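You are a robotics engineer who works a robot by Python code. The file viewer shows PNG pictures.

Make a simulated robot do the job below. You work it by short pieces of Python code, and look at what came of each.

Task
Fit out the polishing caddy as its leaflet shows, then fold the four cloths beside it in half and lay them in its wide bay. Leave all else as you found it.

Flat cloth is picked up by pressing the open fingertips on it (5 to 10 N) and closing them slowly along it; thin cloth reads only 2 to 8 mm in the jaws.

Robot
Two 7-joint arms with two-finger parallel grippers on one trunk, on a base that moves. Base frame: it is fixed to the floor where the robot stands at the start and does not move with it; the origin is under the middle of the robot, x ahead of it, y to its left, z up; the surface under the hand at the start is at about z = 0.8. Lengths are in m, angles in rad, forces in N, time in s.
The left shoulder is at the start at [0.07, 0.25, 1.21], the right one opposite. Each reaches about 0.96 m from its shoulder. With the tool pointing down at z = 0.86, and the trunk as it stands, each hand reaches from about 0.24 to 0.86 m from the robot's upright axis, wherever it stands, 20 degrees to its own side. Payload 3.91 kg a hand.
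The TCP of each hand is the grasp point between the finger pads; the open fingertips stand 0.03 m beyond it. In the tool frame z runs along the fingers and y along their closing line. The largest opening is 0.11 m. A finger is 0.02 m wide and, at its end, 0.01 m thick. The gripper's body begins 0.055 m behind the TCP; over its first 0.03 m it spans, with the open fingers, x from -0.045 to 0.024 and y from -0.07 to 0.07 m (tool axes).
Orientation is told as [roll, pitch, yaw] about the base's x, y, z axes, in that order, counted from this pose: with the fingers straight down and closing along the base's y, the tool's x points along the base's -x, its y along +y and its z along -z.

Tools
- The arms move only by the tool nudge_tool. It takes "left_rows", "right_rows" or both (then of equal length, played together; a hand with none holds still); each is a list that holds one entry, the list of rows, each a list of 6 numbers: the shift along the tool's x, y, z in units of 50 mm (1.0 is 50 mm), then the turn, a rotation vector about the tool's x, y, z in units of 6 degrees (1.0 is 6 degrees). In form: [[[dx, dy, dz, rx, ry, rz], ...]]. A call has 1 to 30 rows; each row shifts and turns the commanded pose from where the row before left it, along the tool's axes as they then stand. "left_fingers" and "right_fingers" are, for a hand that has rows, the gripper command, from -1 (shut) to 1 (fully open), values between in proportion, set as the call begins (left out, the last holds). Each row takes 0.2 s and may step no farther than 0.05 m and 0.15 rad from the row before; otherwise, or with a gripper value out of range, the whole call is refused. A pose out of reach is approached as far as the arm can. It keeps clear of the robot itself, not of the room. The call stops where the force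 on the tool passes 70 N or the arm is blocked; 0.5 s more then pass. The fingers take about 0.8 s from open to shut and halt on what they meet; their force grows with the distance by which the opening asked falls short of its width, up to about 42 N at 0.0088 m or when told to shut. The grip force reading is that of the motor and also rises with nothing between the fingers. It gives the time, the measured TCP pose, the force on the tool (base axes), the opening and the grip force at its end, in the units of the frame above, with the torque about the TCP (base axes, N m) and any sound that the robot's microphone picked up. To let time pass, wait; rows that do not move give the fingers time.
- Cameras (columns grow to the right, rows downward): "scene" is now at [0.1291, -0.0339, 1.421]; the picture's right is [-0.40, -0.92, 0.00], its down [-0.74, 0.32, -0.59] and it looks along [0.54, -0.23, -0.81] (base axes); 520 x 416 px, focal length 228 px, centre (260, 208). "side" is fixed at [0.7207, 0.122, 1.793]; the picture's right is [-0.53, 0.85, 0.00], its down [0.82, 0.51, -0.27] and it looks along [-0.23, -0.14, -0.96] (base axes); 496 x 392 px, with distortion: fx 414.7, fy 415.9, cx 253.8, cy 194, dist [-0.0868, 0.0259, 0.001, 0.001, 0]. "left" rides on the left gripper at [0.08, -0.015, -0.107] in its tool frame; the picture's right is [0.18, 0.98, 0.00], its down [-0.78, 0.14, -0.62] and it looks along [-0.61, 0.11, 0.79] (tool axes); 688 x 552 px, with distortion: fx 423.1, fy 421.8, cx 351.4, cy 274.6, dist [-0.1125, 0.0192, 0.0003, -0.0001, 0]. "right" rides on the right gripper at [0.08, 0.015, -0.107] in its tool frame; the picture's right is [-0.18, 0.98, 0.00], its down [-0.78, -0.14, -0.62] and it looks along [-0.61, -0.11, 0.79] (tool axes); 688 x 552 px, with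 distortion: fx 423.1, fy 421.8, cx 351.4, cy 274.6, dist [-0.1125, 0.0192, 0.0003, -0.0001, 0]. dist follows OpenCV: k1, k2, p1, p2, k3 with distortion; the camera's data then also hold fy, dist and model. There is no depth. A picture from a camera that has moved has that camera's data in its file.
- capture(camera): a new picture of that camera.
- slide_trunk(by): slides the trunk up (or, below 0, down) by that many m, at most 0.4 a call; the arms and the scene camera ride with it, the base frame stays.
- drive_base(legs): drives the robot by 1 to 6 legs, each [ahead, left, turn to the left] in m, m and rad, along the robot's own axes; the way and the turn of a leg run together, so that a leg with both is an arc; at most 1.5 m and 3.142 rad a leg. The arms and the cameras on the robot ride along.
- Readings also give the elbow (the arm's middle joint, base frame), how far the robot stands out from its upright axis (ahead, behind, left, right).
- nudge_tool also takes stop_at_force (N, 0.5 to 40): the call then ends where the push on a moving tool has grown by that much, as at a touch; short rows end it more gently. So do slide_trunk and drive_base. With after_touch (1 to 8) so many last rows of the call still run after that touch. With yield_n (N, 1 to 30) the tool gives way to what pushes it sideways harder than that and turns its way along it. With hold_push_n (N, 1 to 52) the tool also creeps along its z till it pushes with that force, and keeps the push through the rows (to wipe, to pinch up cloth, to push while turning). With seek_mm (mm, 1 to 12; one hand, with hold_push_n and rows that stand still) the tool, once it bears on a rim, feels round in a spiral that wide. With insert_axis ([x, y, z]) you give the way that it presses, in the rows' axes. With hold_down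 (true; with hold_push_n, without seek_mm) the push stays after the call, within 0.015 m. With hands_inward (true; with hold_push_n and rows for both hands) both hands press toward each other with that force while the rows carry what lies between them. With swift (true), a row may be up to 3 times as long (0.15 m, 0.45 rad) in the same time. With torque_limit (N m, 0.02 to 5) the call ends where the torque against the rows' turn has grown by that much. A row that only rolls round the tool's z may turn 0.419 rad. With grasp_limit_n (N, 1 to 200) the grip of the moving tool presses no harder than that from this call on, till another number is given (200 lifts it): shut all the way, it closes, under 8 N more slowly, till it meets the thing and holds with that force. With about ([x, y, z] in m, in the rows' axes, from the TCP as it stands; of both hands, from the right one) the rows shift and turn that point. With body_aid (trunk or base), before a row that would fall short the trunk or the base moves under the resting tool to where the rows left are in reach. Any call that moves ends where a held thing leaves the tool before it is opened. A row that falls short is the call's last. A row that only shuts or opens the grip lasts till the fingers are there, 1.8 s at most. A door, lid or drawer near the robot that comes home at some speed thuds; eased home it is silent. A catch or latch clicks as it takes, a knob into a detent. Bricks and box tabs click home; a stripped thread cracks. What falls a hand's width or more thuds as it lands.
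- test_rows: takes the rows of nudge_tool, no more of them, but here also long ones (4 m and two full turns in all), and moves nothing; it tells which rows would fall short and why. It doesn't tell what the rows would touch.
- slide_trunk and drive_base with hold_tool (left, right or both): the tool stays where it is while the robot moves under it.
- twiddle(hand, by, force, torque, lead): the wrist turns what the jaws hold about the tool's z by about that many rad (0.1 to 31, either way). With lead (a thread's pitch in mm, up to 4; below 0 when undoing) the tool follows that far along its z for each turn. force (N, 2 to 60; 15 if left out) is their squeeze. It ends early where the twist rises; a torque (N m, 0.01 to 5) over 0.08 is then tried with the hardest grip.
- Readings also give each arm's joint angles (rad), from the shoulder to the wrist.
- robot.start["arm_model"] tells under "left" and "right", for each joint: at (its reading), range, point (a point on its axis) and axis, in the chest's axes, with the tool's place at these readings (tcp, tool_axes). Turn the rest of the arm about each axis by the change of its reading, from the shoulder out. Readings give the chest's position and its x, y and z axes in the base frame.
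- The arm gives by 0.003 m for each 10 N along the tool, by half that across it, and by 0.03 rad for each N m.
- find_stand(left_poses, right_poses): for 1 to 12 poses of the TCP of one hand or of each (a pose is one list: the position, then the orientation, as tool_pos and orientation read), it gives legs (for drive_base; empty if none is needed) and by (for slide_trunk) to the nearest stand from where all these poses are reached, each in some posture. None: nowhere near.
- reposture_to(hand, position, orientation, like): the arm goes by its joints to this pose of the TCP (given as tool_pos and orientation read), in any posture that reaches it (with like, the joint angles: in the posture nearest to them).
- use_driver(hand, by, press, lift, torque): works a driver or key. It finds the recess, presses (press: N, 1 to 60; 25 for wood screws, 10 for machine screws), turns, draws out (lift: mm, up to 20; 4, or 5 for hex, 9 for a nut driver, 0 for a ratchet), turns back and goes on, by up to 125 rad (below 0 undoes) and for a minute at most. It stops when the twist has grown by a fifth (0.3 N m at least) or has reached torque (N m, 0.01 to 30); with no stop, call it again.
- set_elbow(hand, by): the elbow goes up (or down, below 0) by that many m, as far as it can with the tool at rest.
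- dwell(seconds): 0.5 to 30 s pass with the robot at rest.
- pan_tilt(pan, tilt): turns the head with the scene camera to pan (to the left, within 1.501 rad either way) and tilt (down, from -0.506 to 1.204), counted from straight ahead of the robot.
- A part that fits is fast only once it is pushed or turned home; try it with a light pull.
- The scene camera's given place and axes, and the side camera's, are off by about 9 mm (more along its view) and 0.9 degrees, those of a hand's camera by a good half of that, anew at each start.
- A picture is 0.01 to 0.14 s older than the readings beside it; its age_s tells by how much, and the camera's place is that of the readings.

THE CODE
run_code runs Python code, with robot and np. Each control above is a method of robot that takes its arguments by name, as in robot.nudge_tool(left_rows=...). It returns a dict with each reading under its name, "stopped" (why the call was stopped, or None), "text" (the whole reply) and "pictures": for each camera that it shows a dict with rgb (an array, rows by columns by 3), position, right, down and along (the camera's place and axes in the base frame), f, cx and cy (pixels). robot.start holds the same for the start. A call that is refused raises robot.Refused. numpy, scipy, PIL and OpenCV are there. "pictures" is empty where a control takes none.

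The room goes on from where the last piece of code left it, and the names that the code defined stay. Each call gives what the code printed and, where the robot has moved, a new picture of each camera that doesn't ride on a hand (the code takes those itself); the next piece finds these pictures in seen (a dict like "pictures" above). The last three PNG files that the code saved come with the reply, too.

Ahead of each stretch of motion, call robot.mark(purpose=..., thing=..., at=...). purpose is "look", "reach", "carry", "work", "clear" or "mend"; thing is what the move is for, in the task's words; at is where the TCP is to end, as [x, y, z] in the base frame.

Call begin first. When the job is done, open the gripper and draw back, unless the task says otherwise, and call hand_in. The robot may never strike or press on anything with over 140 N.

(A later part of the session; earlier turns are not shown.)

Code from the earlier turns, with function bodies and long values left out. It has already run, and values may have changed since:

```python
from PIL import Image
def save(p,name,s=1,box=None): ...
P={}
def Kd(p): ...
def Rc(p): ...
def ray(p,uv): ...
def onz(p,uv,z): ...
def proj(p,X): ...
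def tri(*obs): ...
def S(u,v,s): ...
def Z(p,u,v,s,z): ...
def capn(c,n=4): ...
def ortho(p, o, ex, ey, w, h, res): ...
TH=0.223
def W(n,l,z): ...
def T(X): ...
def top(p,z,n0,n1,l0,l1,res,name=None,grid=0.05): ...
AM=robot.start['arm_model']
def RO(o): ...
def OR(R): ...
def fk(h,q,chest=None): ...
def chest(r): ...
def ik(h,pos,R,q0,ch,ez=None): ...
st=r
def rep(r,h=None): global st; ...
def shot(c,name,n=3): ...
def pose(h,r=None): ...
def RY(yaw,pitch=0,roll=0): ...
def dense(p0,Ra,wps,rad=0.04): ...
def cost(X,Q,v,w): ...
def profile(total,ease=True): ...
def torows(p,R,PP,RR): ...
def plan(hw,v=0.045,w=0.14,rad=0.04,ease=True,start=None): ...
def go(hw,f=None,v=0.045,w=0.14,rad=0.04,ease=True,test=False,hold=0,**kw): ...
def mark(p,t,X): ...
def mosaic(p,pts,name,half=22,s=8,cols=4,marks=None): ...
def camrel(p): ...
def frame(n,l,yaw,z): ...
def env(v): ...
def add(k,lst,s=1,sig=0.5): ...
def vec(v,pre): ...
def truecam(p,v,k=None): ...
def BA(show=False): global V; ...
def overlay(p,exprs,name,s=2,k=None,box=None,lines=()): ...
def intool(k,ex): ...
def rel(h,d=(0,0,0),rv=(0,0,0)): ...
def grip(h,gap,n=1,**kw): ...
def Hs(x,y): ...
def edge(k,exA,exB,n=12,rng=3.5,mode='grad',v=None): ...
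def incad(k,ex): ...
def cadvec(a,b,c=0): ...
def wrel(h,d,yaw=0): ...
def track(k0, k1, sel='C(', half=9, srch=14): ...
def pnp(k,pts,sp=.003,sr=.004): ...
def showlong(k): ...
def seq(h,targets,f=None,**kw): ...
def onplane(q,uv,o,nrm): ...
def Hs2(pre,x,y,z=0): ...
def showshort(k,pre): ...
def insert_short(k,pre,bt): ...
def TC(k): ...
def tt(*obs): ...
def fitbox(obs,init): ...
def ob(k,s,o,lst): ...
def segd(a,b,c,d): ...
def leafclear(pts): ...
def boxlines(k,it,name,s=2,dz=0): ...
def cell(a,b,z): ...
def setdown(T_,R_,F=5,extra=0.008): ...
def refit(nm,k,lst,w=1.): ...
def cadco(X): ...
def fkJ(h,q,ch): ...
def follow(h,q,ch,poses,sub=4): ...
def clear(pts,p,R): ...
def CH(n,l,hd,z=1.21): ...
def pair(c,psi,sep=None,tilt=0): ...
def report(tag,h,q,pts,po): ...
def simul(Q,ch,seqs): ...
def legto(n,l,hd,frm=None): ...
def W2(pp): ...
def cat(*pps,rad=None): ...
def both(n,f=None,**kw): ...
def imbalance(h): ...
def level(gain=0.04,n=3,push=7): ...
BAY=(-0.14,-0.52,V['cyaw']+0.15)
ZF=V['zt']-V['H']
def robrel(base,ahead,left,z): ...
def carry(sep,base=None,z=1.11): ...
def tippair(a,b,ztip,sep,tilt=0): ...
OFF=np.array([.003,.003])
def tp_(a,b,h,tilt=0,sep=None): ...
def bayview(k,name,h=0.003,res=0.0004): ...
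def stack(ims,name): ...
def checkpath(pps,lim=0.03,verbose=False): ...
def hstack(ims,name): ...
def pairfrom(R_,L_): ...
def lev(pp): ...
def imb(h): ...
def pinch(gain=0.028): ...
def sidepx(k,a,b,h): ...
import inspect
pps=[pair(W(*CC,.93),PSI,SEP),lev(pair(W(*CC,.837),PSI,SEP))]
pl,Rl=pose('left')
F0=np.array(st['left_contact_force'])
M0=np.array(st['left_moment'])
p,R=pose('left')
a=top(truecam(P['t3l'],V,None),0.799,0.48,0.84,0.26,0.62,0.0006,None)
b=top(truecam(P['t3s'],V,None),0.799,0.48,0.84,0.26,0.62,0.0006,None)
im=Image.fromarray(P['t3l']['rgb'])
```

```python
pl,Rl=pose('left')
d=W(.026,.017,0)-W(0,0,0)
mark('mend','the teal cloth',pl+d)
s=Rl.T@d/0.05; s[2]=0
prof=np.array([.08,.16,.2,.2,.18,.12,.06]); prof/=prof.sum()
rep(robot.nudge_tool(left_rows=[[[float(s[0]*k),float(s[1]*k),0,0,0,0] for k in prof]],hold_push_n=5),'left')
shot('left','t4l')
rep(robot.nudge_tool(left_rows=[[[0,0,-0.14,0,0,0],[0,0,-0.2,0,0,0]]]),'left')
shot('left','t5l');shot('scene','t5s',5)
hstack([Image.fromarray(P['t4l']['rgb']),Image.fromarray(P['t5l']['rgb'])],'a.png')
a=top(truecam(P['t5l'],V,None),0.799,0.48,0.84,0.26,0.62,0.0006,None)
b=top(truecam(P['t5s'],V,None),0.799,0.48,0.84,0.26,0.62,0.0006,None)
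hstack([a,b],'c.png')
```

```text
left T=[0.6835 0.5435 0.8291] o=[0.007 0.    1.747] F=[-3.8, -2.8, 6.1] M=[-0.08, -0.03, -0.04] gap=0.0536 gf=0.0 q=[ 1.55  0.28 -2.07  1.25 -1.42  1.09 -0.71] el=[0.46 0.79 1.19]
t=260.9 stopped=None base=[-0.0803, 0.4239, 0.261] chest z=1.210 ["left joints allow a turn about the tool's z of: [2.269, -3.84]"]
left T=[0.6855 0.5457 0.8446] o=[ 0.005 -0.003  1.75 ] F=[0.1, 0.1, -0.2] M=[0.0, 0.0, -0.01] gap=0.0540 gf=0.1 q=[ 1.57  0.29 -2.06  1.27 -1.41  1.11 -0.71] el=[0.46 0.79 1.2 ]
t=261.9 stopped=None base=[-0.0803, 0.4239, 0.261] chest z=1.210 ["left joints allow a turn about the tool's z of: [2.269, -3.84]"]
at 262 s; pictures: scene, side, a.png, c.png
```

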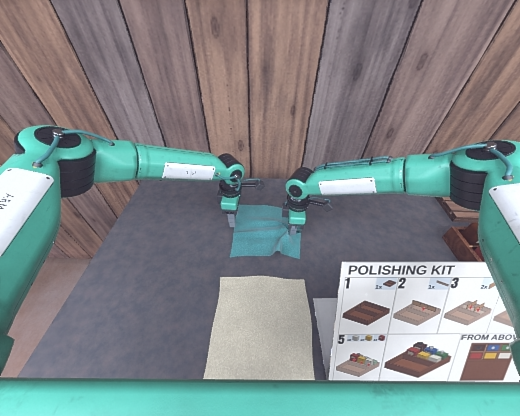

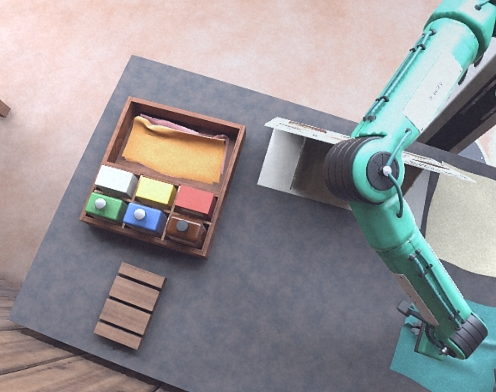

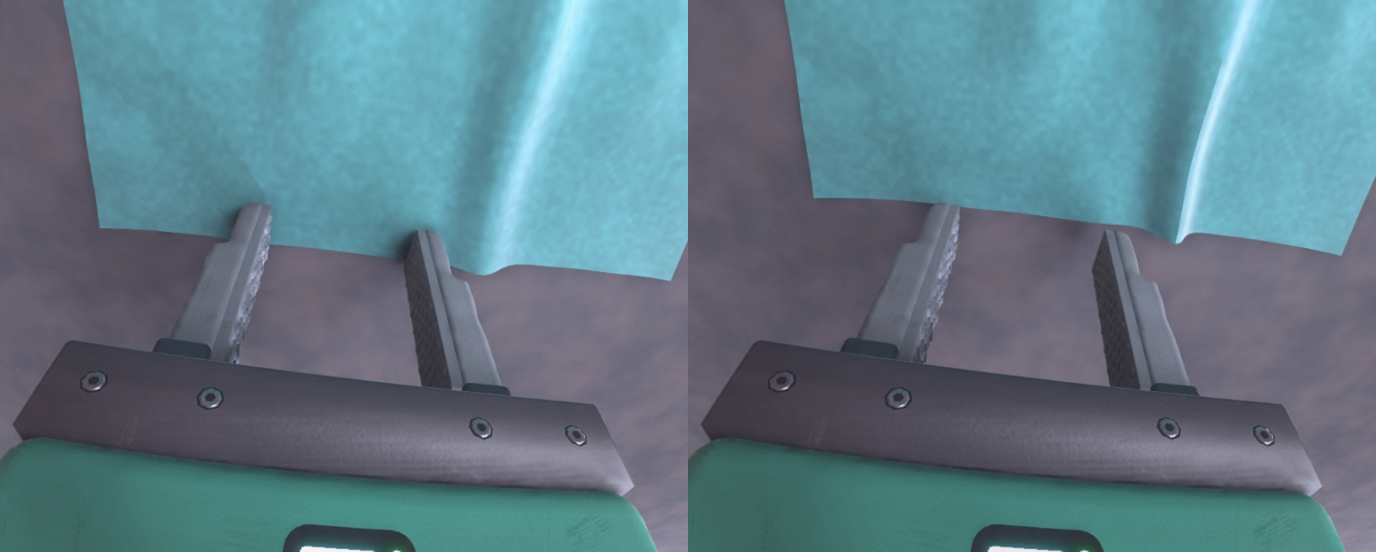

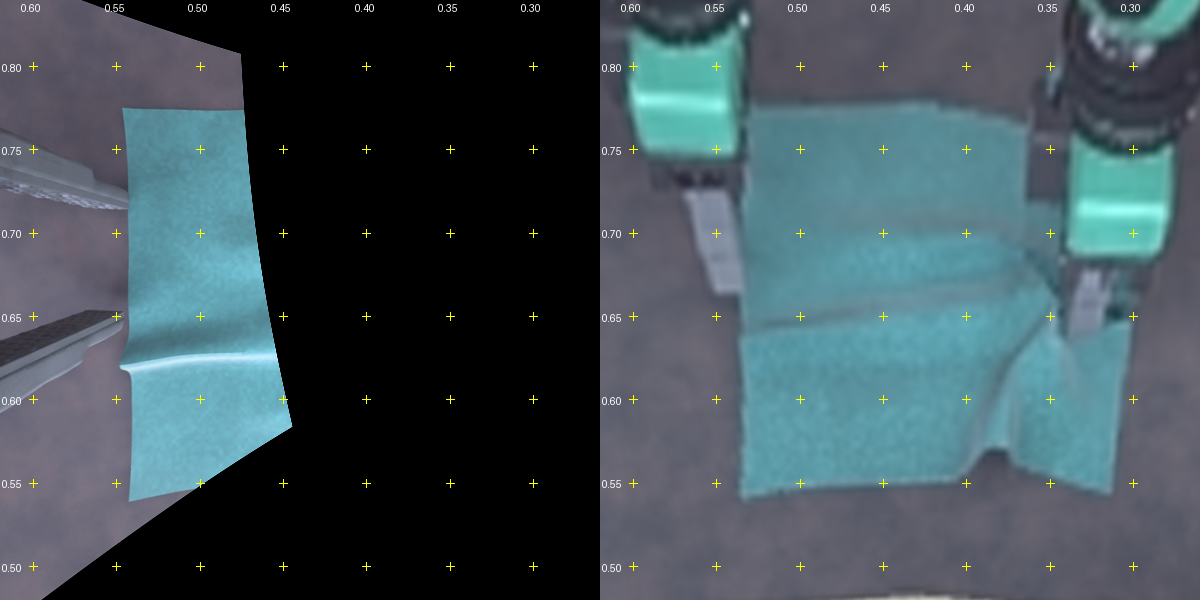

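```python
Rl=pps[1]['left'][1]
mark('mend','the teal cloth',W(.651,.513,.836))
go({'left':[(W(.668,.528,.853),Rl),(W(.651,.513,.851),Rl),(W(.651,.513,.836),Rl)]},v=0.02,rad=0.01)
F0=np.array(st['left_contact_force']);M0=np.array(st['left_moment'])
shot('left','t6l')
a=top(truecam(P['t6l'],V,None),0.799,0.52,0.80,0.42,0.58,0.0004,None)
hstack([Image.fromarray(P['t6l']['rgb']),a],'a.png')
```

```text
left T=[0.6512 0.514  0.8349] o=[0.005 0.005 1.759] F=[-0.2, -0.4, 0.1] M=[0.05, -0.04, -0.01] gap=0.0540 gf=0.0 q=[ 1.57  0.26 -2.07  1.37 -1.46  1.08 -0.57] el=[0.46 0.79 1.2 ]
t=263.7 stopped=None base=[-0.0803, 0.4239, 0.261] chest z=1.210 ["left joints allow a turn about the tool's z of: [2.269, -3.665]"]
at 264 s; pictures: scene, side, a.png
```

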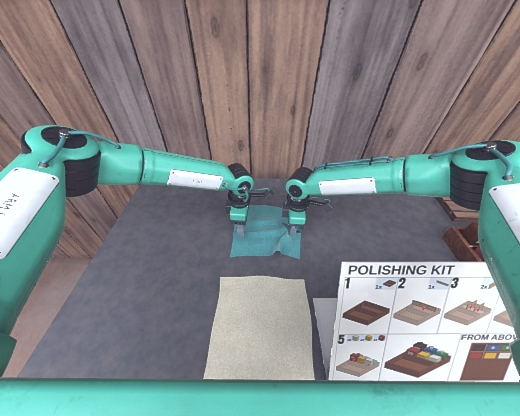

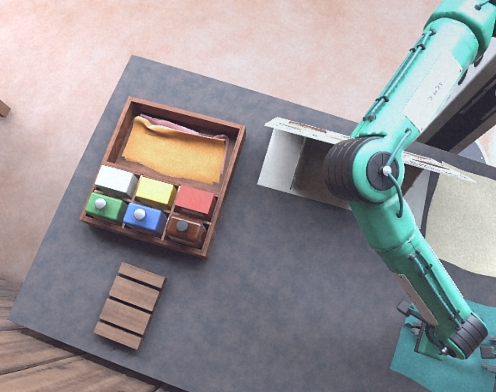

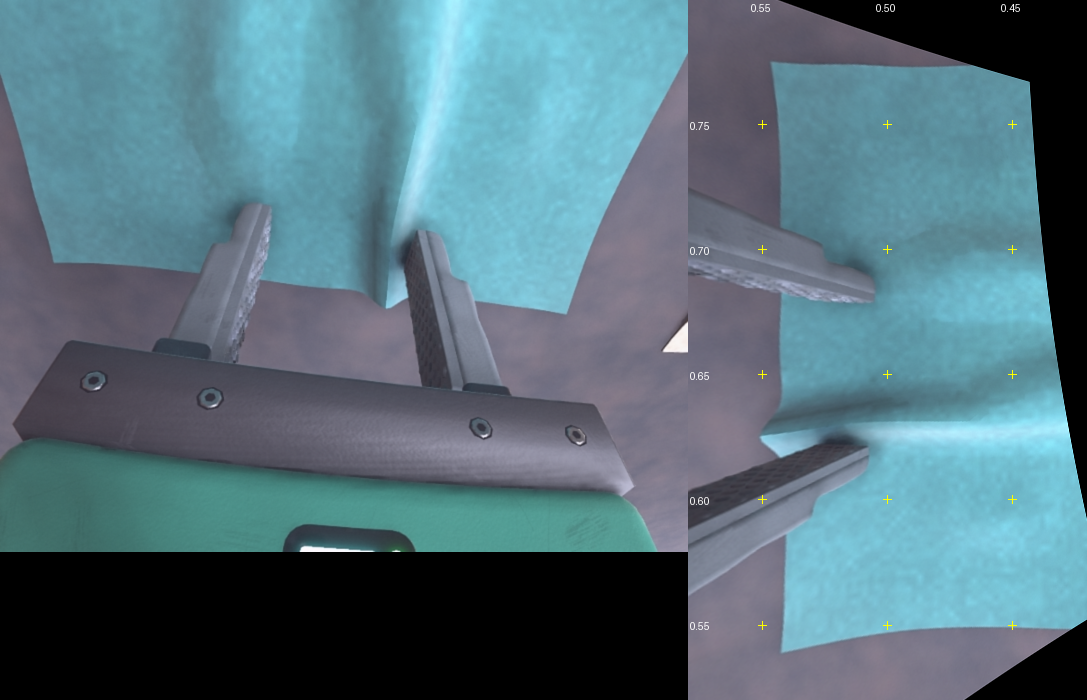

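```python
mark('work','the teal cloth',W(.651,.513,.829))
rep(robot.nudge_tool(left_rows=[[[0.]*6]*4],hold_push_n=7,hold_down=True),'left')
p,R=pose('left');dF=R.T@(np.array(st['left_contact_force'])-F0);dM=R.T@(np.array(st['left_moment'])-M0);print(dF,dM,imb('left'))
m=float(np.clip(dM[0]+0.03*dF[1],-0.15,0.15))
rep(robot.nudge_tool(left_rows=[[[0,0,0,float(0.028*m/np.radians(6)),0,0]]+[[0.]*6]*7],left_fingers=-1,hold_push_n=7,grasp_limit_n=30),'left')
shot('left','t7l');shot('scene','t7s')
a=top(truecam(P['t7l'],V,None),0.799,0.52,0.80,0.42,0.58,0.0004,None)
hstack([Image.fromarray(P['t7l']['rgb']),a],'a.png')
```

```text
left T=[0.6514 0.5137 0.8291] o=[0.003 0.005 1.759] F=[-1.0, 0.3, 7.9] M=[0.09, 0.02, 0.0] gap=0.0540 gf=0.1 q=[ 1.56  0.26 -2.08  1.36 -1.46  1.07 -0.57] el=[0.47 0.78 1.2 ]
t=264.7 stopped=None base=[-0.0803, 0.4239, 0.261] chest z=1.211 ["left joints allow a turn about the tool's z of: [2.269, -3.665]"]
[-0.7983  0.6783 -7.8021] [-0.0514 -0.0505 -0.0104] [-0.1168  7.8995]
left T=[0.6506 0.5129 0.8292] o=[0.009 0.    1.757] F=[-3.0, -0.3, 6.6] M=[0.06, 0.06, 0.02] gap=0.0023 gf=25.5 q=[ 1.56  0.26 -2.08  1.35 -1.46  1.08 -0.58] el=[0.47 0.78 1.2 ]
t=268.2 stopped=None base=[-0.0803, 0.4239, 0.261] chest z=1.210 ["left joints allow a turn about the tool's z of: [2.269, -3.665]"]
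at 268 s; pictures: scene, side, a.png
```

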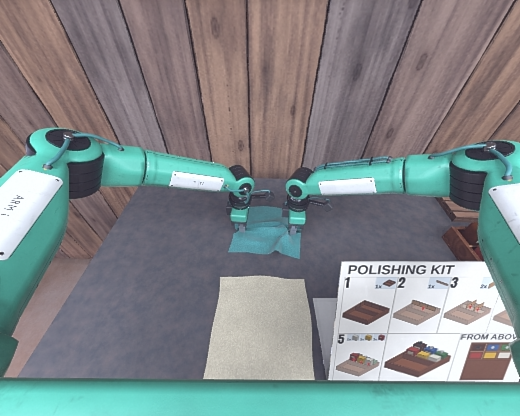

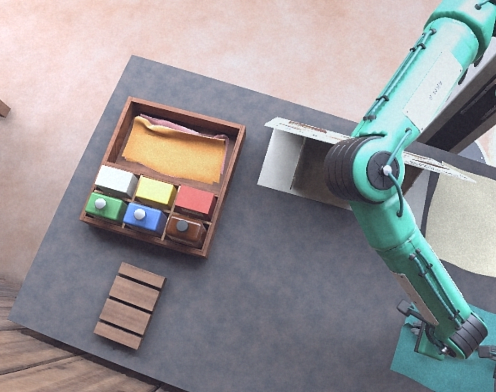

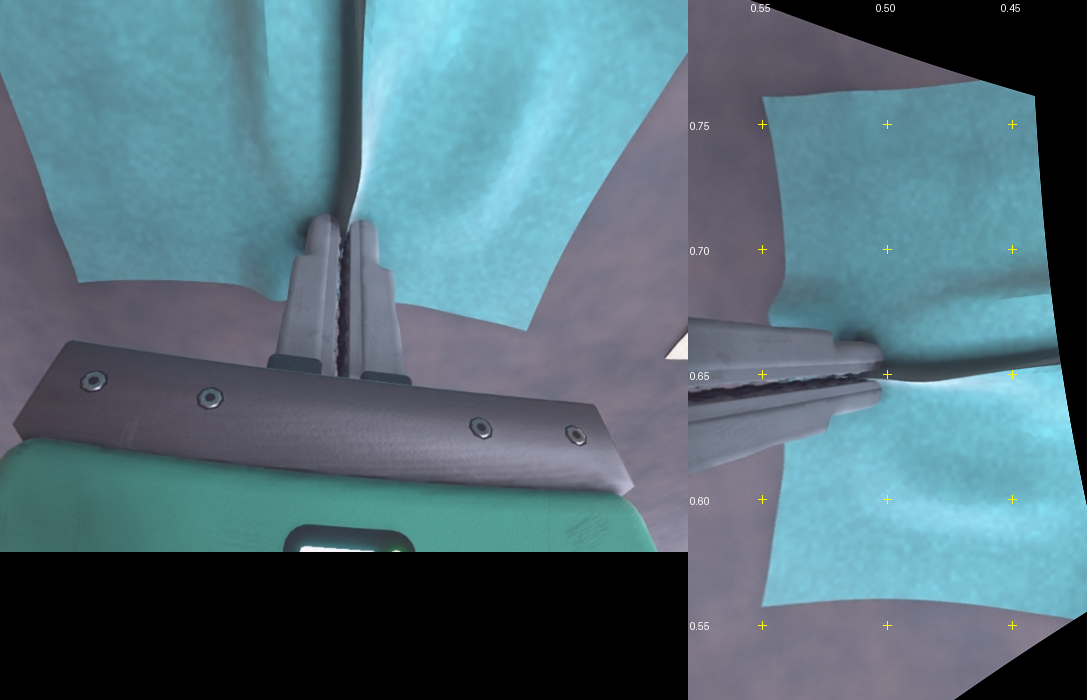

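```python
shot('right','t7r')
q=truecam(P['t7r'],V,None);print([T(onz(q,uv,0.799)).round(4) for uv in ((55,182),(653,110))])
CC,PSI,SEP=pairfrom(T(pose('right')[0])[:2],T(pose('left')[0])[:2]);print(CC,PSI-TH,SEP)
SEP2=0.186
pps=[pair(W(*CC,.86),PSI-0.02,SEP+0.002),pair(W(*CC,.99),PSI-0.03,SEP2),carry(SEP2)]
checkpath(pps)
mark('work','the teal cloth',(pps[-1]['left'][0]+pps[-1]['right'][0])/2)
go(cat(*pps),v=0.022,w=0.08)
shot('left','t8l');shot('right','t8r');shot('scene','t8s',5)
hstack([Image.fromarray(P['t8l']['rgb']),Image.fromarray(P['t8r']['rgb'])],'a.png')
Image.fromarray(P['t8s']['rgb']).crop((180,110,310,220)).resize((1040,880),Image.BICUBIC).save('b.png')
```

```text
[array([0.7567, 0.2953, 0.799 ]), array([0.5459, 0.3163, 0.799 ])]
(np.float64(0.6513510607650128), np.float64(0.4233319804128819)) 0.007898900386690666 0.17915457013428382
left leaflet clearance [0.416 0.305 0.291] joint margin [1.09 0.65 0.49 1.07 1.41 0.51 2.02]
right leaflet clearance [0.063 0.097 0.202] joint margin [1.1  0.63 0.52 0.96 0.95 0.51 2.47]
left T=[0.7325 0.5971 1.1063] o=[-0.005  0.002  1.684] F=[0.1, -0.5, -0.2] M=[0.03, -0.02, 0.01] gap=0.0023 gf=25.9 q=[ 1.88  0.38 -1.89  1.2  -1.23  1.49 -0.96] el=[0.43 0.83 1.32]
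right T=[0.7124 0.4119 1.1065] o=[-0.005  0.005  1.688] F=[0.1, 0.4, 0.0] M=[0.0, 0.03, 0.0] gap=0.0049 gf=25.2 q=[ 1.87  0.24 -1.84  1.21  1.9  -1.49 -0.51] el=[0.48 0.12 1.32]
t=272.2 stopped=None base=[-0.0803, 0.4239, 0.261] chest z=1.211 ["left joints allow a turn about the tool's z of: [1.92, -4.189]", "right joints allow a turn about the tool's z of: [3.84, -2.443]"]
at 273 s; pictures: scene, side, a.png, b.png
```

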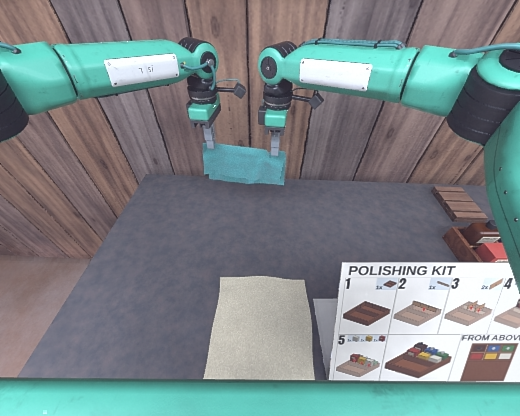

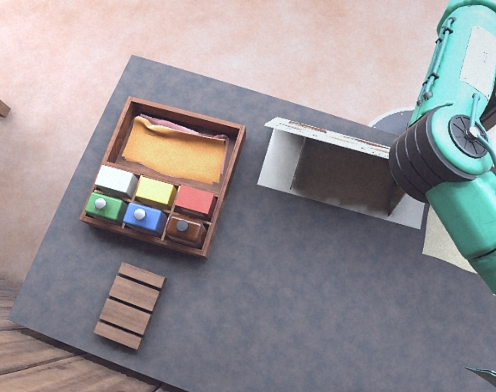

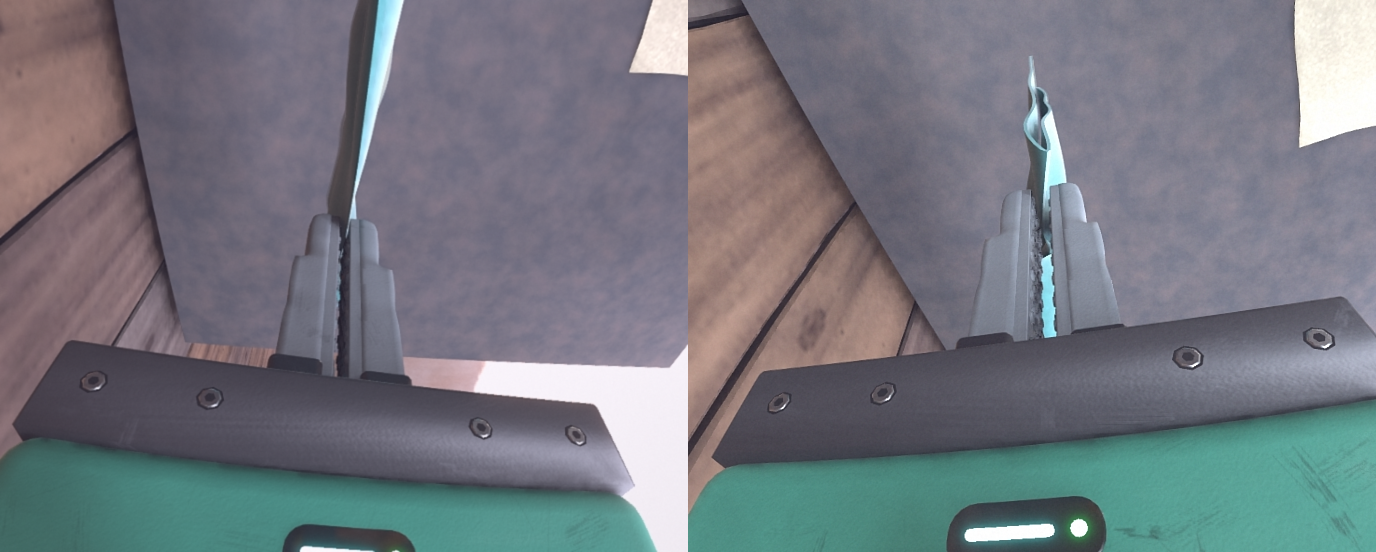

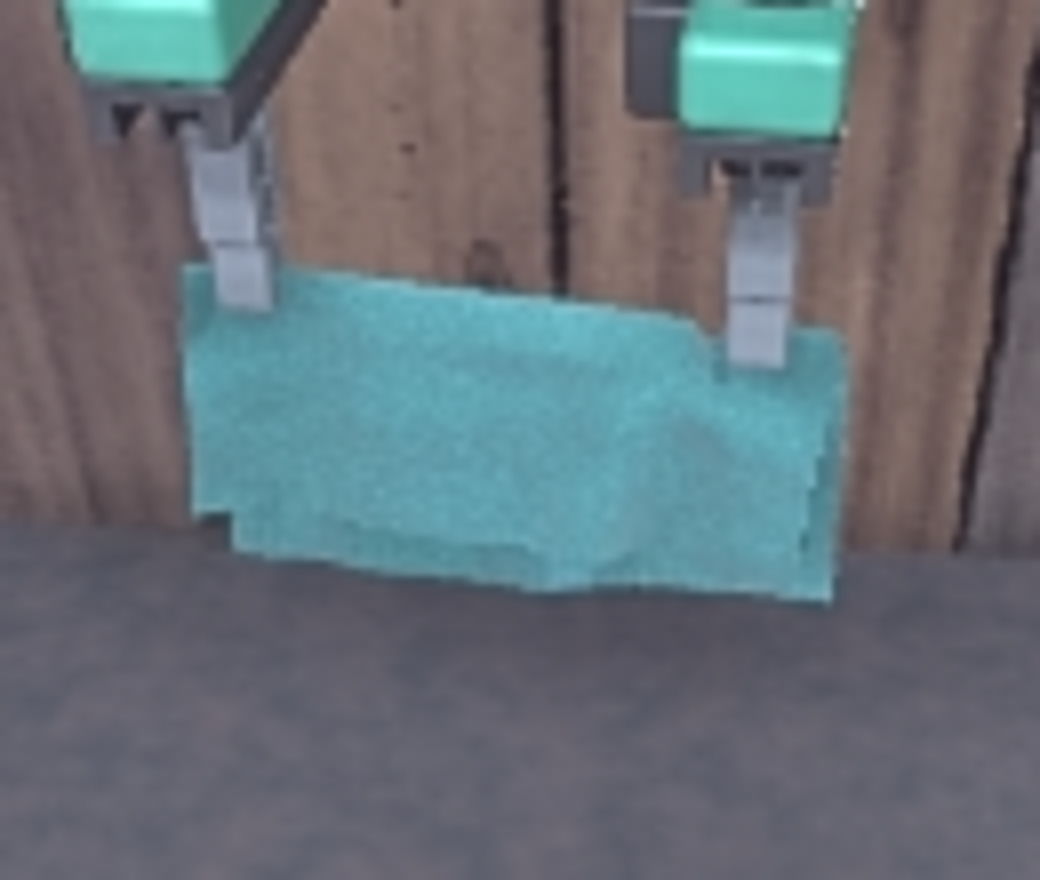

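```python
leg=legto(*BAY);print(leg,BAY)
x,y,h=st['robot x, y, heading'];pts=[]
for i in range(20):
    hh=h+leg[2]*(i+.5)/20;x+=(np.cos(hh)*leg[0]-np.sin(hh)*leg[1])/20;y+=(np.sin(hh)*leg[0]+np.cos(hh)*leg[1])/20;pts.append(T([x,y,0])[:2])
pts=np.array(pts);print(pts[::4].round(3),np.linalg.norm(pts-[.205,-.5],axis=1).min())
assert pts[:,0].max()<0.03
mark('carry','the teal cloth',cell(-.19,0,1.11))
rep(robot.drive_base(legs=[leg]))
shot('left','t9l');shot('right','t9r');shot('scene','t9s',5);shot('side','t9d',5)
hstack([Image.fromarray(P['t9l']['rgb']),Image.fromarray(P['t9r']['rgb'])],'a.png')
print(cadco(pose('left')[0]),cadco(pose('right')[0]))
```

```text
[-0.2664581443266179, -0.927278913319118, 0.15966037149519163] (-0.14, -0.52, np.float64(0.42066037149519164))
[[ 0.004  0.384]
 [-0.038  0.196]
 [-0.073  0.006]
 [-0.103 -0.184]
 [-0.126 -0.376]] 0.3420027561745981
left T=[ 0.5428 -0.2287  1.1067] o=[-0.005  0.002  1.864] F=[-0.3, -0.4, 0.3] M=[0.02, -0.07, -0.03] gap=0.0023 gf=25.3 q=[ 1.88  0.38 -1.89  1.19 -1.23  1.49 -0.96] el=[ 0.21 -0.06  1.32]
right T=[ 0.5561 -0.415   1.1064] o=[-0.006  0.004  1.867] F=[0.0, 0.1, 0.0] M=[0.02, 0.02, 0.0] gap=0.0049 gf=25.7 q=[ 1.87  0.24 -1.84  1.21  1.9  -1.49 -0.51] el=[ 0.38 -0.74  1.32]
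t=278.6 stopped=None base=[-0.0135, -0.5383, 0.442] chest z=1.210 []
[-0.0372  0.1182  0.2519] [-0.0327 -0.0685  0.2516]
at 279 s; pictures: scene, side, a.png
```

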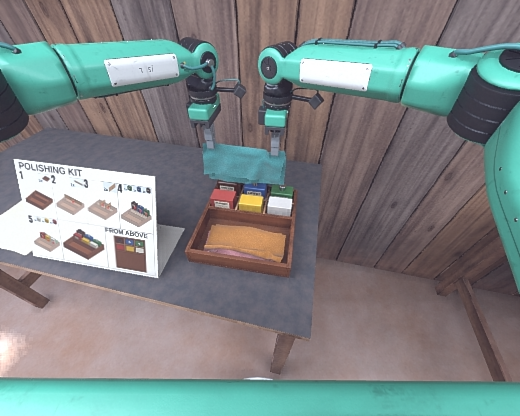

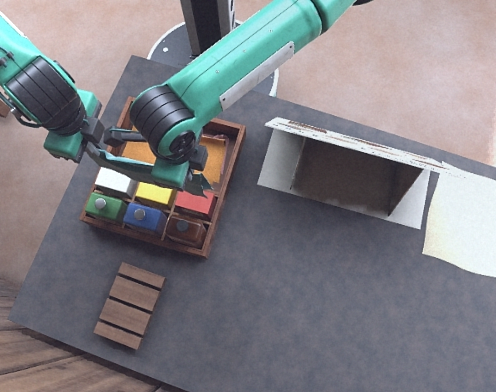

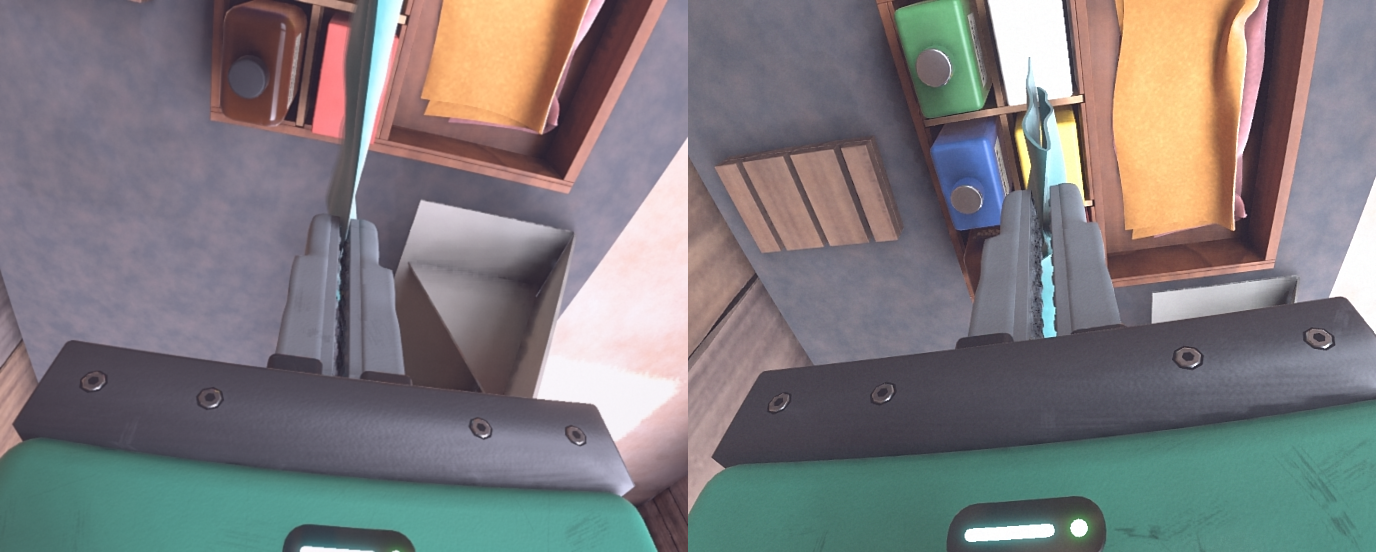

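```python
ims=[bayview('t9l',None,0.048),bayview('t9r',None,0.048)]
stack(ims,'a.png')
ims=[bayview('t9l',None,0.012),bayview('t9r',None,0.012)]
stack(ims,'b.png')
print(V['H'],ZF,OFF)
```

```text
0.0480845979467996 0.8067134578665361 [0.003 0.003]
at 279 s; pictures: a.png, b.png
```

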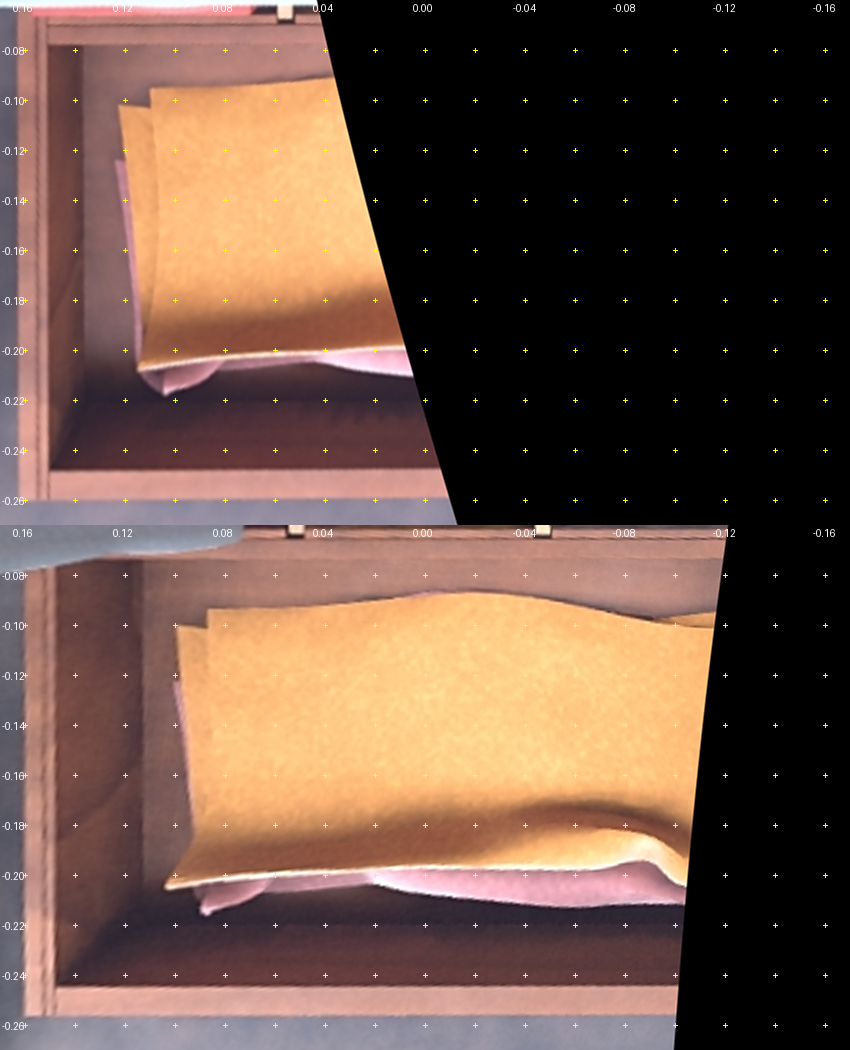

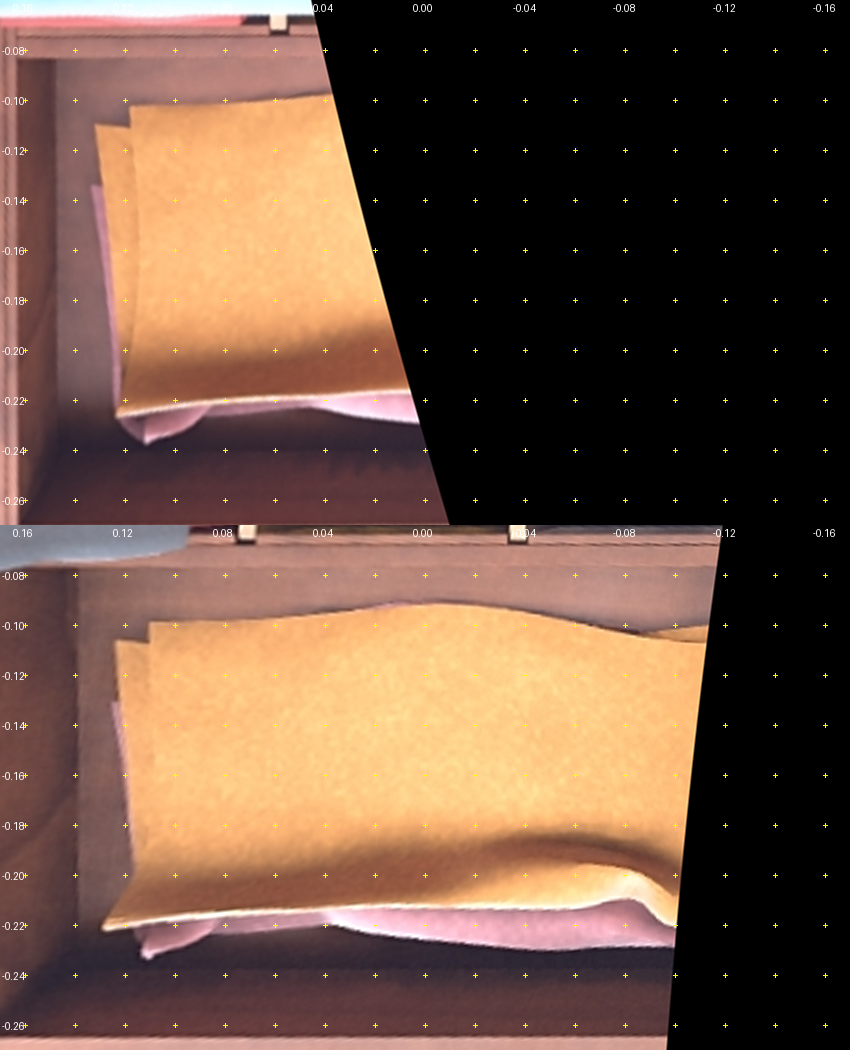

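```python
pps=[tp_(-.195,0,.225),tp_(-.210,0,.152)]
lay=[tp_(-.205,0,.127),tp_(-.181,0,.096,.06),tp_(-.143,0,.057,.13),tp_(-.112,0,.026,.15)]
checkpath(pps+lay)
mark('carry','the teal cloth',(lay[-1]['left'][0]+lay[-1]['right'][0])/2)
go(cat(*pps),v=0.022,rad=0.05)
shot('left','t10l');shot('right','t10r');shot('scene','t10s',5)
hstack([Image.fromarray(P['t10l']['rgb']),Image.fromarray(P['t10r']['rgb'])],'a.png')
Image.fromarray(P['t10s']['rgb']).crop((170,170,320,290)).resize((1050,840),Image.BICUBIC).save('b.png')
for h in('left','right'):
    p,R=pose(h);print(cadco(p+R[:,2]*.03)+[0,0,V['H']])
```

```text
left leaflet clearance [0.149 0.01  0.08 ] joint margin [1.04 0.76 0.54 0.65 1.4  0.51 2.03]
right leaflet clearance [0.572 0.265 0.265] joint margin [1.06 0.64 0.58 0.67 0.96 0.51 2.48]
Traceback (most recent call last):
  File "code91", line 3, in <module>
    checkpath(pps+lay)
    ~~~~~~~~~^^^^^^^^^
  File "code65", line 9, in checkpath
    assert m>lim
           ^^^^^
AssertionError
at 279 s; pictures: none, as the robot has not moved
```

```python
def detail(pps,h='left',ch=None,q0=None):
    ch=ch or chest(st);p,R=pose(h);X,Q=dense(p,R,[pp[h] for pp in pps]);idx=np.linspace(0,len(X)-1,3*len(pps)+1).astype(int)
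    poses=[(X[i],Q[int(i)].as_matrix()) for i in idx];o=follow(h,q0 if q0 is not None else st[h+'_joint angles'],ch,poses)
    for (q,pts),po in zip(o,poses): print((cadco(po[0]+po[1][:,2]*.03)+[0,0,V['H']]).round(3),np.round(clear(pts,*po),3),'el',T(pts[3]).round(3),np.round(q,2))
detail(pps+lay)
```

```text
[-0.037  0.118  0.27 ] [0.245 0.189 0.131] el [ 0.214 -0.058  1.317] [ 1.87  0.37 -1.89  1.17 -1.23  1.49 -0.97]
[-0.088  0.111  0.255] [0.262 0.181 0.105] el [ 0.19  -0.026  1.322] [ 1.9   0.46 -1.9   1.41 -1.25  1.44 -0.84]
[-0.14   0.103  0.24 ] [0.276 0.172 0.103] el [ 0.17  -0.002  1.324] [ 1.92  0.54 -1.92  1.62 -1.28  1.4  -0.73]
[-0.176  0.098  0.226] [0.283 0.165 0.092] el [0.158 0.011 1.323] [ 1.93  0.58 -1.93  1.76 -1.31  1.37 -0.65]
[-0.194  0.096  0.204] [0.28  0.151 0.086] el [0.154 0.017 1.316] [ 1.91  0.6  -1.96  1.83 -1.34  1.33 -0.6 ]
[-0.202  0.096  0.177] [0.27  0.132 0.083] el [0.157 0.019 1.304] [ 1.88  0.61 -1.98  1.85 -1.39  1.29 -0.57]
[-0.205  0.096  0.158] [0.262 0.118 0.081] el [0.159 0.02  1.296] [ 1.85  0.61 -2.    1.86 -1.42  1.26 -0.56]
[-0.205  0.096  0.144] [0.256 0.108 0.081] el [0.162 0.019 1.289] [ 1.83  0.6  -2.01  1.86 -1.44  1.24 -0.55]
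[-0.203  0.096  0.135] [0.251 0.102 0.08 ] el [0.164 0.018 1.285] [ 1.82  0.6  -2.02  1.85 -1.45  1.23 -0.55]
[-0.199  0.096  0.126] [0.245 0.094 0.08 ] el [0.168 0.016 1.28 ] [ 1.8   0.59 -2.02  1.83 -1.46  1.22 -0.56]
[-0.194  0.096  0.117] [0.237 0.084 0.081] el [0.173 0.011 1.273] [ 1.78  0.57 -2.02  1.79 -1.45  1.22 -0.58]
[-0.186  0.096  0.106] [0.227 0.074 0.08 ] el [0.18  0.005 1.266] [ 1.76  0.55 -2.03  1.75 -1.43  1.22 -0.61]
[-0.176  0.096  0.095] [0.216 0.063 0.082] el [ 0.187 -0.002  1.258] [ 1.73  0.53 -2.03  1.69 -1.42  1.22 -0.65]
[-0.165  0.096  0.083] [0.204 0.052 0.08 ] el [ 0.195 -0.01   1.249] [ 1.7   0.5  -2.03  1.62 -1.4   1.23 -0.69]
[-0.153  0.096  0.07 ] [0.191 0.04  0.08 ] el [ 0.204 -0.02   1.238] [ 1.67  0.47 -2.02  1.55 -1.38  1.24 -0.74]
[-0.141  0.096  0.058] [0.178 0.031 0.081] el [ 0.212 -0.03   1.228] [ 1.64  0.44 -2.02  1.47 -1.36  1.25 -0.78]
[-0.13   0.096  0.047] [0.168 0.023 0.085] el [ 0.218 -0.038  1.219] [ 1.62  0.41 -2.02  1.41 -1.35  1.25 -0.81]
[-0.119  0.096  0.036] [0.158 0.016 0.091] el [ 0.224 -0.047  1.21 ] [ 1.59  0.39 -2.02  1.35 -1.34  1.26 -0.85]
[-0.109  0.096  0.026] [0.149 0.01  0.1  ] el [ 0.229 -0.056  1.201] [ 1.57  0.36 -2.02  1.28 -1.33  1.26 -0.88]
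at 279 s; pictures: none, as the robot has not moved
```

```python
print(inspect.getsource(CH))
x,y,hd=st['robot x, y, heading'];n0,l0=T([x,y,0])[:2];print(n0,l0,hd)
def trial(n,l,hd_,dz,seq):
    ch=CH(n,l,hd_); ch=(np.array(ch[0])+[0,0,dz],ch[1]) if isinstance(ch,tuple) else ch
    out=[]
    for h in('left','right'):
        q=st[h+'_joint angles'];p0,R0,_=fk(h,np.array(q),ch)
        X,Q=dense(p0,R0,[pp[h] for pp in seq]);idx=np.linspace(0,len(X)-1,4*len(seq)+1).astype(int)
        poses=[(X[i],Q[int(i)].as_matrix()) for i in idx];o=follow(h,q,ch,poses)
        c=np.array([clear(pts,*po) for (q,pts),po in zip(o,poses)]);qs=np.array([q for q,_ in o]);rg=np.array(AM[h]['range'])
        out.append((c.min(0).round(3),np.minimum(qs-rg[:,0],rg[:,1]-qs).min().round(2),qs[:,3].min().round(2)))
    print((round(n,3),round(l,3),round(hd_,3),dz),out)
print(type(CH(n0,l0,hd)))
for tl in (0.15,0.0):
    lay=[tp_(-.205,0,.127),tp_(-.181,0,.096,tl*.4),tp_(-.143,0,.057,tl*.85),tp_(-.112,0,.026,tl)]
    print('tilt',tl)
    for dn,dl,dh,dz in((0,0,0,0),(0,0,0,.06),(0,0,0,.1),(0,-.06,0,0),(0,-.1,0,0),(0,-.1,0.1,0),(0,0,-.15,0),(-.05,0,0,0),(0,-.05,-.1,0)):
        trial(n0+dn,l0+dl,hd+dh,dz,pps+lay)
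```

```text
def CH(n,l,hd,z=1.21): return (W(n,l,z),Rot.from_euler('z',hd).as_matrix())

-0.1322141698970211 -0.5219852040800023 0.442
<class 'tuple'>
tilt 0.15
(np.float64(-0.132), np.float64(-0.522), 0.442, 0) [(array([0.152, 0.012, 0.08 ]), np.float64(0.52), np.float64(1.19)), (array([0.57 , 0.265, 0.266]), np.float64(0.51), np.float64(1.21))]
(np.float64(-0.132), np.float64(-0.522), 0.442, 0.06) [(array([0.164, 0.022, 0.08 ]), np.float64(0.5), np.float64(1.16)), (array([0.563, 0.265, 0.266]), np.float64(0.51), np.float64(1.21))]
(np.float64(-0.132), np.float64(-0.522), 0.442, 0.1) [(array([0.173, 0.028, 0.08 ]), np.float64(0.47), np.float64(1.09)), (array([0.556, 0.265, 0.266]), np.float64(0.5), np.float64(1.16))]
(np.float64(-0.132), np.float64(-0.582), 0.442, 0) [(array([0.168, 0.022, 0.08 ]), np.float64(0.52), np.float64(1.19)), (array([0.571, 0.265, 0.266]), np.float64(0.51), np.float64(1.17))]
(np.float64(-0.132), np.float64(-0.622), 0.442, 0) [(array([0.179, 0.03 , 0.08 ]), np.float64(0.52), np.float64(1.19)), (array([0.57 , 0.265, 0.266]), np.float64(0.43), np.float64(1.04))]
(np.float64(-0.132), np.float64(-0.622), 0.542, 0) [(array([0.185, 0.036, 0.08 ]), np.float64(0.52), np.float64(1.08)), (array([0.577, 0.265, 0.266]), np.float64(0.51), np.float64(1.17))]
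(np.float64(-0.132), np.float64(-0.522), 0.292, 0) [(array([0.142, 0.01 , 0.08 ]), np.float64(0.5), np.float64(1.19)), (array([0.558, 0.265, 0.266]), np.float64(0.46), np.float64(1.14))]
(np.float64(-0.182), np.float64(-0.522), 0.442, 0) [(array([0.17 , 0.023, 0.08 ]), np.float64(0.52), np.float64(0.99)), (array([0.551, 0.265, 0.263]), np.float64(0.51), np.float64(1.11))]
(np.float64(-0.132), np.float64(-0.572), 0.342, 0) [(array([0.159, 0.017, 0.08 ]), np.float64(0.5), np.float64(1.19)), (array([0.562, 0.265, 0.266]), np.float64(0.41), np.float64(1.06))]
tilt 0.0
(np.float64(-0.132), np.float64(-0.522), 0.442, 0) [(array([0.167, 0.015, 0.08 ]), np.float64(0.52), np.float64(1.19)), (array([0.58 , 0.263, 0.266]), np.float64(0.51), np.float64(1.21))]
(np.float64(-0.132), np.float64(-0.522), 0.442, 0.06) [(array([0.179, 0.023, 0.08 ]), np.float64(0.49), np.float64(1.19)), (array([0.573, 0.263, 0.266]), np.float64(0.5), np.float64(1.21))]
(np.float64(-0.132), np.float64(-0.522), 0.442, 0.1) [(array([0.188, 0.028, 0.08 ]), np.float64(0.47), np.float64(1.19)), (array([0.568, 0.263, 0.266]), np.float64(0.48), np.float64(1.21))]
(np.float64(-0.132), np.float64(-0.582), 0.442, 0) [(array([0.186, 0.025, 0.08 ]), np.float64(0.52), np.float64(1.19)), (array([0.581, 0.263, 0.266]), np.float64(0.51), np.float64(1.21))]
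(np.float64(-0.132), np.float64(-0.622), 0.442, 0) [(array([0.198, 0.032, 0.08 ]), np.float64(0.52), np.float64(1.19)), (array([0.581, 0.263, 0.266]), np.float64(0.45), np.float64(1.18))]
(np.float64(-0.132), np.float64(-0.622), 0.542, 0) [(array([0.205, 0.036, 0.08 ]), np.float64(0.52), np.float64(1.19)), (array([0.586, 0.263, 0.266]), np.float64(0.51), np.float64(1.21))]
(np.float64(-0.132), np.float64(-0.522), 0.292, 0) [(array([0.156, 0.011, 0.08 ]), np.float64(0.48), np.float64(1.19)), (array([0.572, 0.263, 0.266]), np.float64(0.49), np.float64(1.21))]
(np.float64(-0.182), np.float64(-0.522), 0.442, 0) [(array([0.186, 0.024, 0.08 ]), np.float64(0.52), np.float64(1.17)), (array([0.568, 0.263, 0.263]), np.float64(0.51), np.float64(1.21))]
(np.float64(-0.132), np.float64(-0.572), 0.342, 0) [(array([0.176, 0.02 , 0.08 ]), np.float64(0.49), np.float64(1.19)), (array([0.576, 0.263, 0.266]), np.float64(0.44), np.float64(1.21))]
at 279 s; pictures: none, as the robot has not moved
```

```python
ch=chest(st);p,R=pose('left')
lay=[tp_(-.205,0,.127),tp_(-.181,0,.096,.05),tp_(-.143,0,.057,.10),tp_(-.112,0,.026,.12)]
for dz in(0.04,0.07,0.1):
    q,err,pts=ik('left',p,R,np.array(st['left_joint angles']),ch,ez=st['left_elbow'][2]+dz)
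    print(dz,q.round(2),err,T(pts[3]))
    X,Q=dense(p,R,[pp['left'] for pp in pps+lay]);idx=np.linspace(0,len(X)-1,19).astype(int)
    poses=[(X[i],Q[int(i)].as_matrix()) for i in idx];o=follow('left',q,ch,poses)
    c=np.array([clear(pts,*po) for (q,pts),po in zip(o,poses)]);qs=np.array([q for q,_ in o]);rg=np.array(AM['left']['range'])
    print('   ',c.min(0).round(3),np.minimum(qs-rg[:,0],rg[:,1]-qs).min(0).round(2),T(o[-1][1][3]),T(o[-1][1][5]))
```

```text
0.04 [ 1.99  0.31 -2.12  1.17 -1.04  1.37 -1.03] 2.0922339928943627e-06 [ 0.2094 -0.077   1.3572]
    [0.174 0.028 0.08 ] [0.86 0.7  0.28 0.65 1.56 0.63 1.98] [ 0.2381 -0.0746  1.2449] [ 0.4985 -0.2531  1.0511]
0.07 [ 2.07  0.26 -2.29  1.17 -0.89  1.29 -1.08] 4.480665124915865e-06 [ 0.2068 -0.0968  1.3836]
    [0.191 0.041 0.08 ] [0.74 0.64 0.1  0.65 1.72 0.71 1.92] [ 0.2454 -0.0974  1.2723] [ 0.4985 -0.2531  1.0511]
0.1 [ 2.14  0.19 -2.46  1.17 -0.71  1.22 -1.16] 8.762313897457045e-06 [ 0.2048 -0.1228  1.408 ]
    [0.208 0.053 0.08 ] [ 0.64  0.55 -0.07  0.65  1.94  0.79  1.84] [ 0.2521 -0.1269  1.2973] [ 0.4985 -0.2531  1.0511]
at 279 s; pictures: none, as the robot has not moved
```

```python
mark('carry','the teal cloth',(lay[-1]['left'][0]+lay[-1]['right'][0])/2)
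rep(robot.set_elbow(hand='left',by=0.06),'left')
checkpath(pps+lay,lim=0.025)
go(cat(*pps),v=0.022,rad=0.05)
shot('left','t10l');shot('right','t10r');shot('scene','t10s',5)
hstack([Image.fromarray(P['t10l']['rgb']),Image.fromarray(P['t10r']['rgb'])],'a.png')
Image.fromarray(P['t10s']['rgb']).crop((170,170,320,290)).resize((1050,840),Image.BICUBIC).save('b.png')
for h in('left','right'):
    p,R=pose(h);print(cadco(p+R[:,2]*.03)+[0,0,V['H']])
checkpath(lay,lim=0)
```

```text
left T=[ 0.5431 -0.229   1.1071] o=[-0.007  0.002  1.864] F=[-0.2, -0.6, -0.1] M=[0.04, -0.07, -0.02] gap=0.0023 gf=25.5 q=[ 2.05  0.29 -2.24  1.19 -0.94  1.31 -1.06] el=[ 0.2  -0.09  1.38]
t=279.9 stopped=None base=[-0.0135, -0.5383, 0.442] chest z=1.210 []
left leaflet clearance [0.185 0.037 0.08 ] joint margin [0.77 0.66 0.16 0.65 1.67 0.69 1.94]
right leaflet clearance [0.574 0.264 0.265] joint margin [1.06 0.64 0.58 0.67 0.96 0.51 2.48]
left T=[ 0.3738 -0.2585  0.9878] o=[-0.002  0.003  1.845] F=[-0.1, -0.8, 0.1] M=[0.06, -0.06, -0.02] gap=0.0023 gf=25.5 q=[ 2.    0.55 -2.2   1.88 -1.32  1.09 -0.58] el=[ 0.16 -0.    1.35]
right T=[ 0.3819 -0.4438  0.9887] o=[-0.002  0.002  1.843] F=[-0.2, 0.6, 0.1] M=[-0.02, -0.01, 0.0] gap=0.0049 gf=25.7 q=[ 1.82  0.38 -1.95  1.86  1.72 -1.24  0.01] el=[ 0.38 -0.8   1.3 ]
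t=283.3 stopped=None base=[-0.0135, -0.5383, 0.442] chest z=1.210 ["left joints allow a turn about the tool's z of: [2.443, -3.665]", "right joints allow a turn about the tool's z of: [3.316, -2.967]"]
[-0.2073  0.0964  0.1511]
[-0.208 -0.089  0.152]
left leaflet clearance [0.168 0.023 0.08 ] joint margin [0.98 0.72 0.35 0.65 1.52 0.88 2.11]
right leaflet clearance [0.574 0.264 0.265] joint margin [1.15 0.69 0.58 0.66 1.09 0.77 2.62]
at 284 s; pictures: scene, side, a.png, b.png
```

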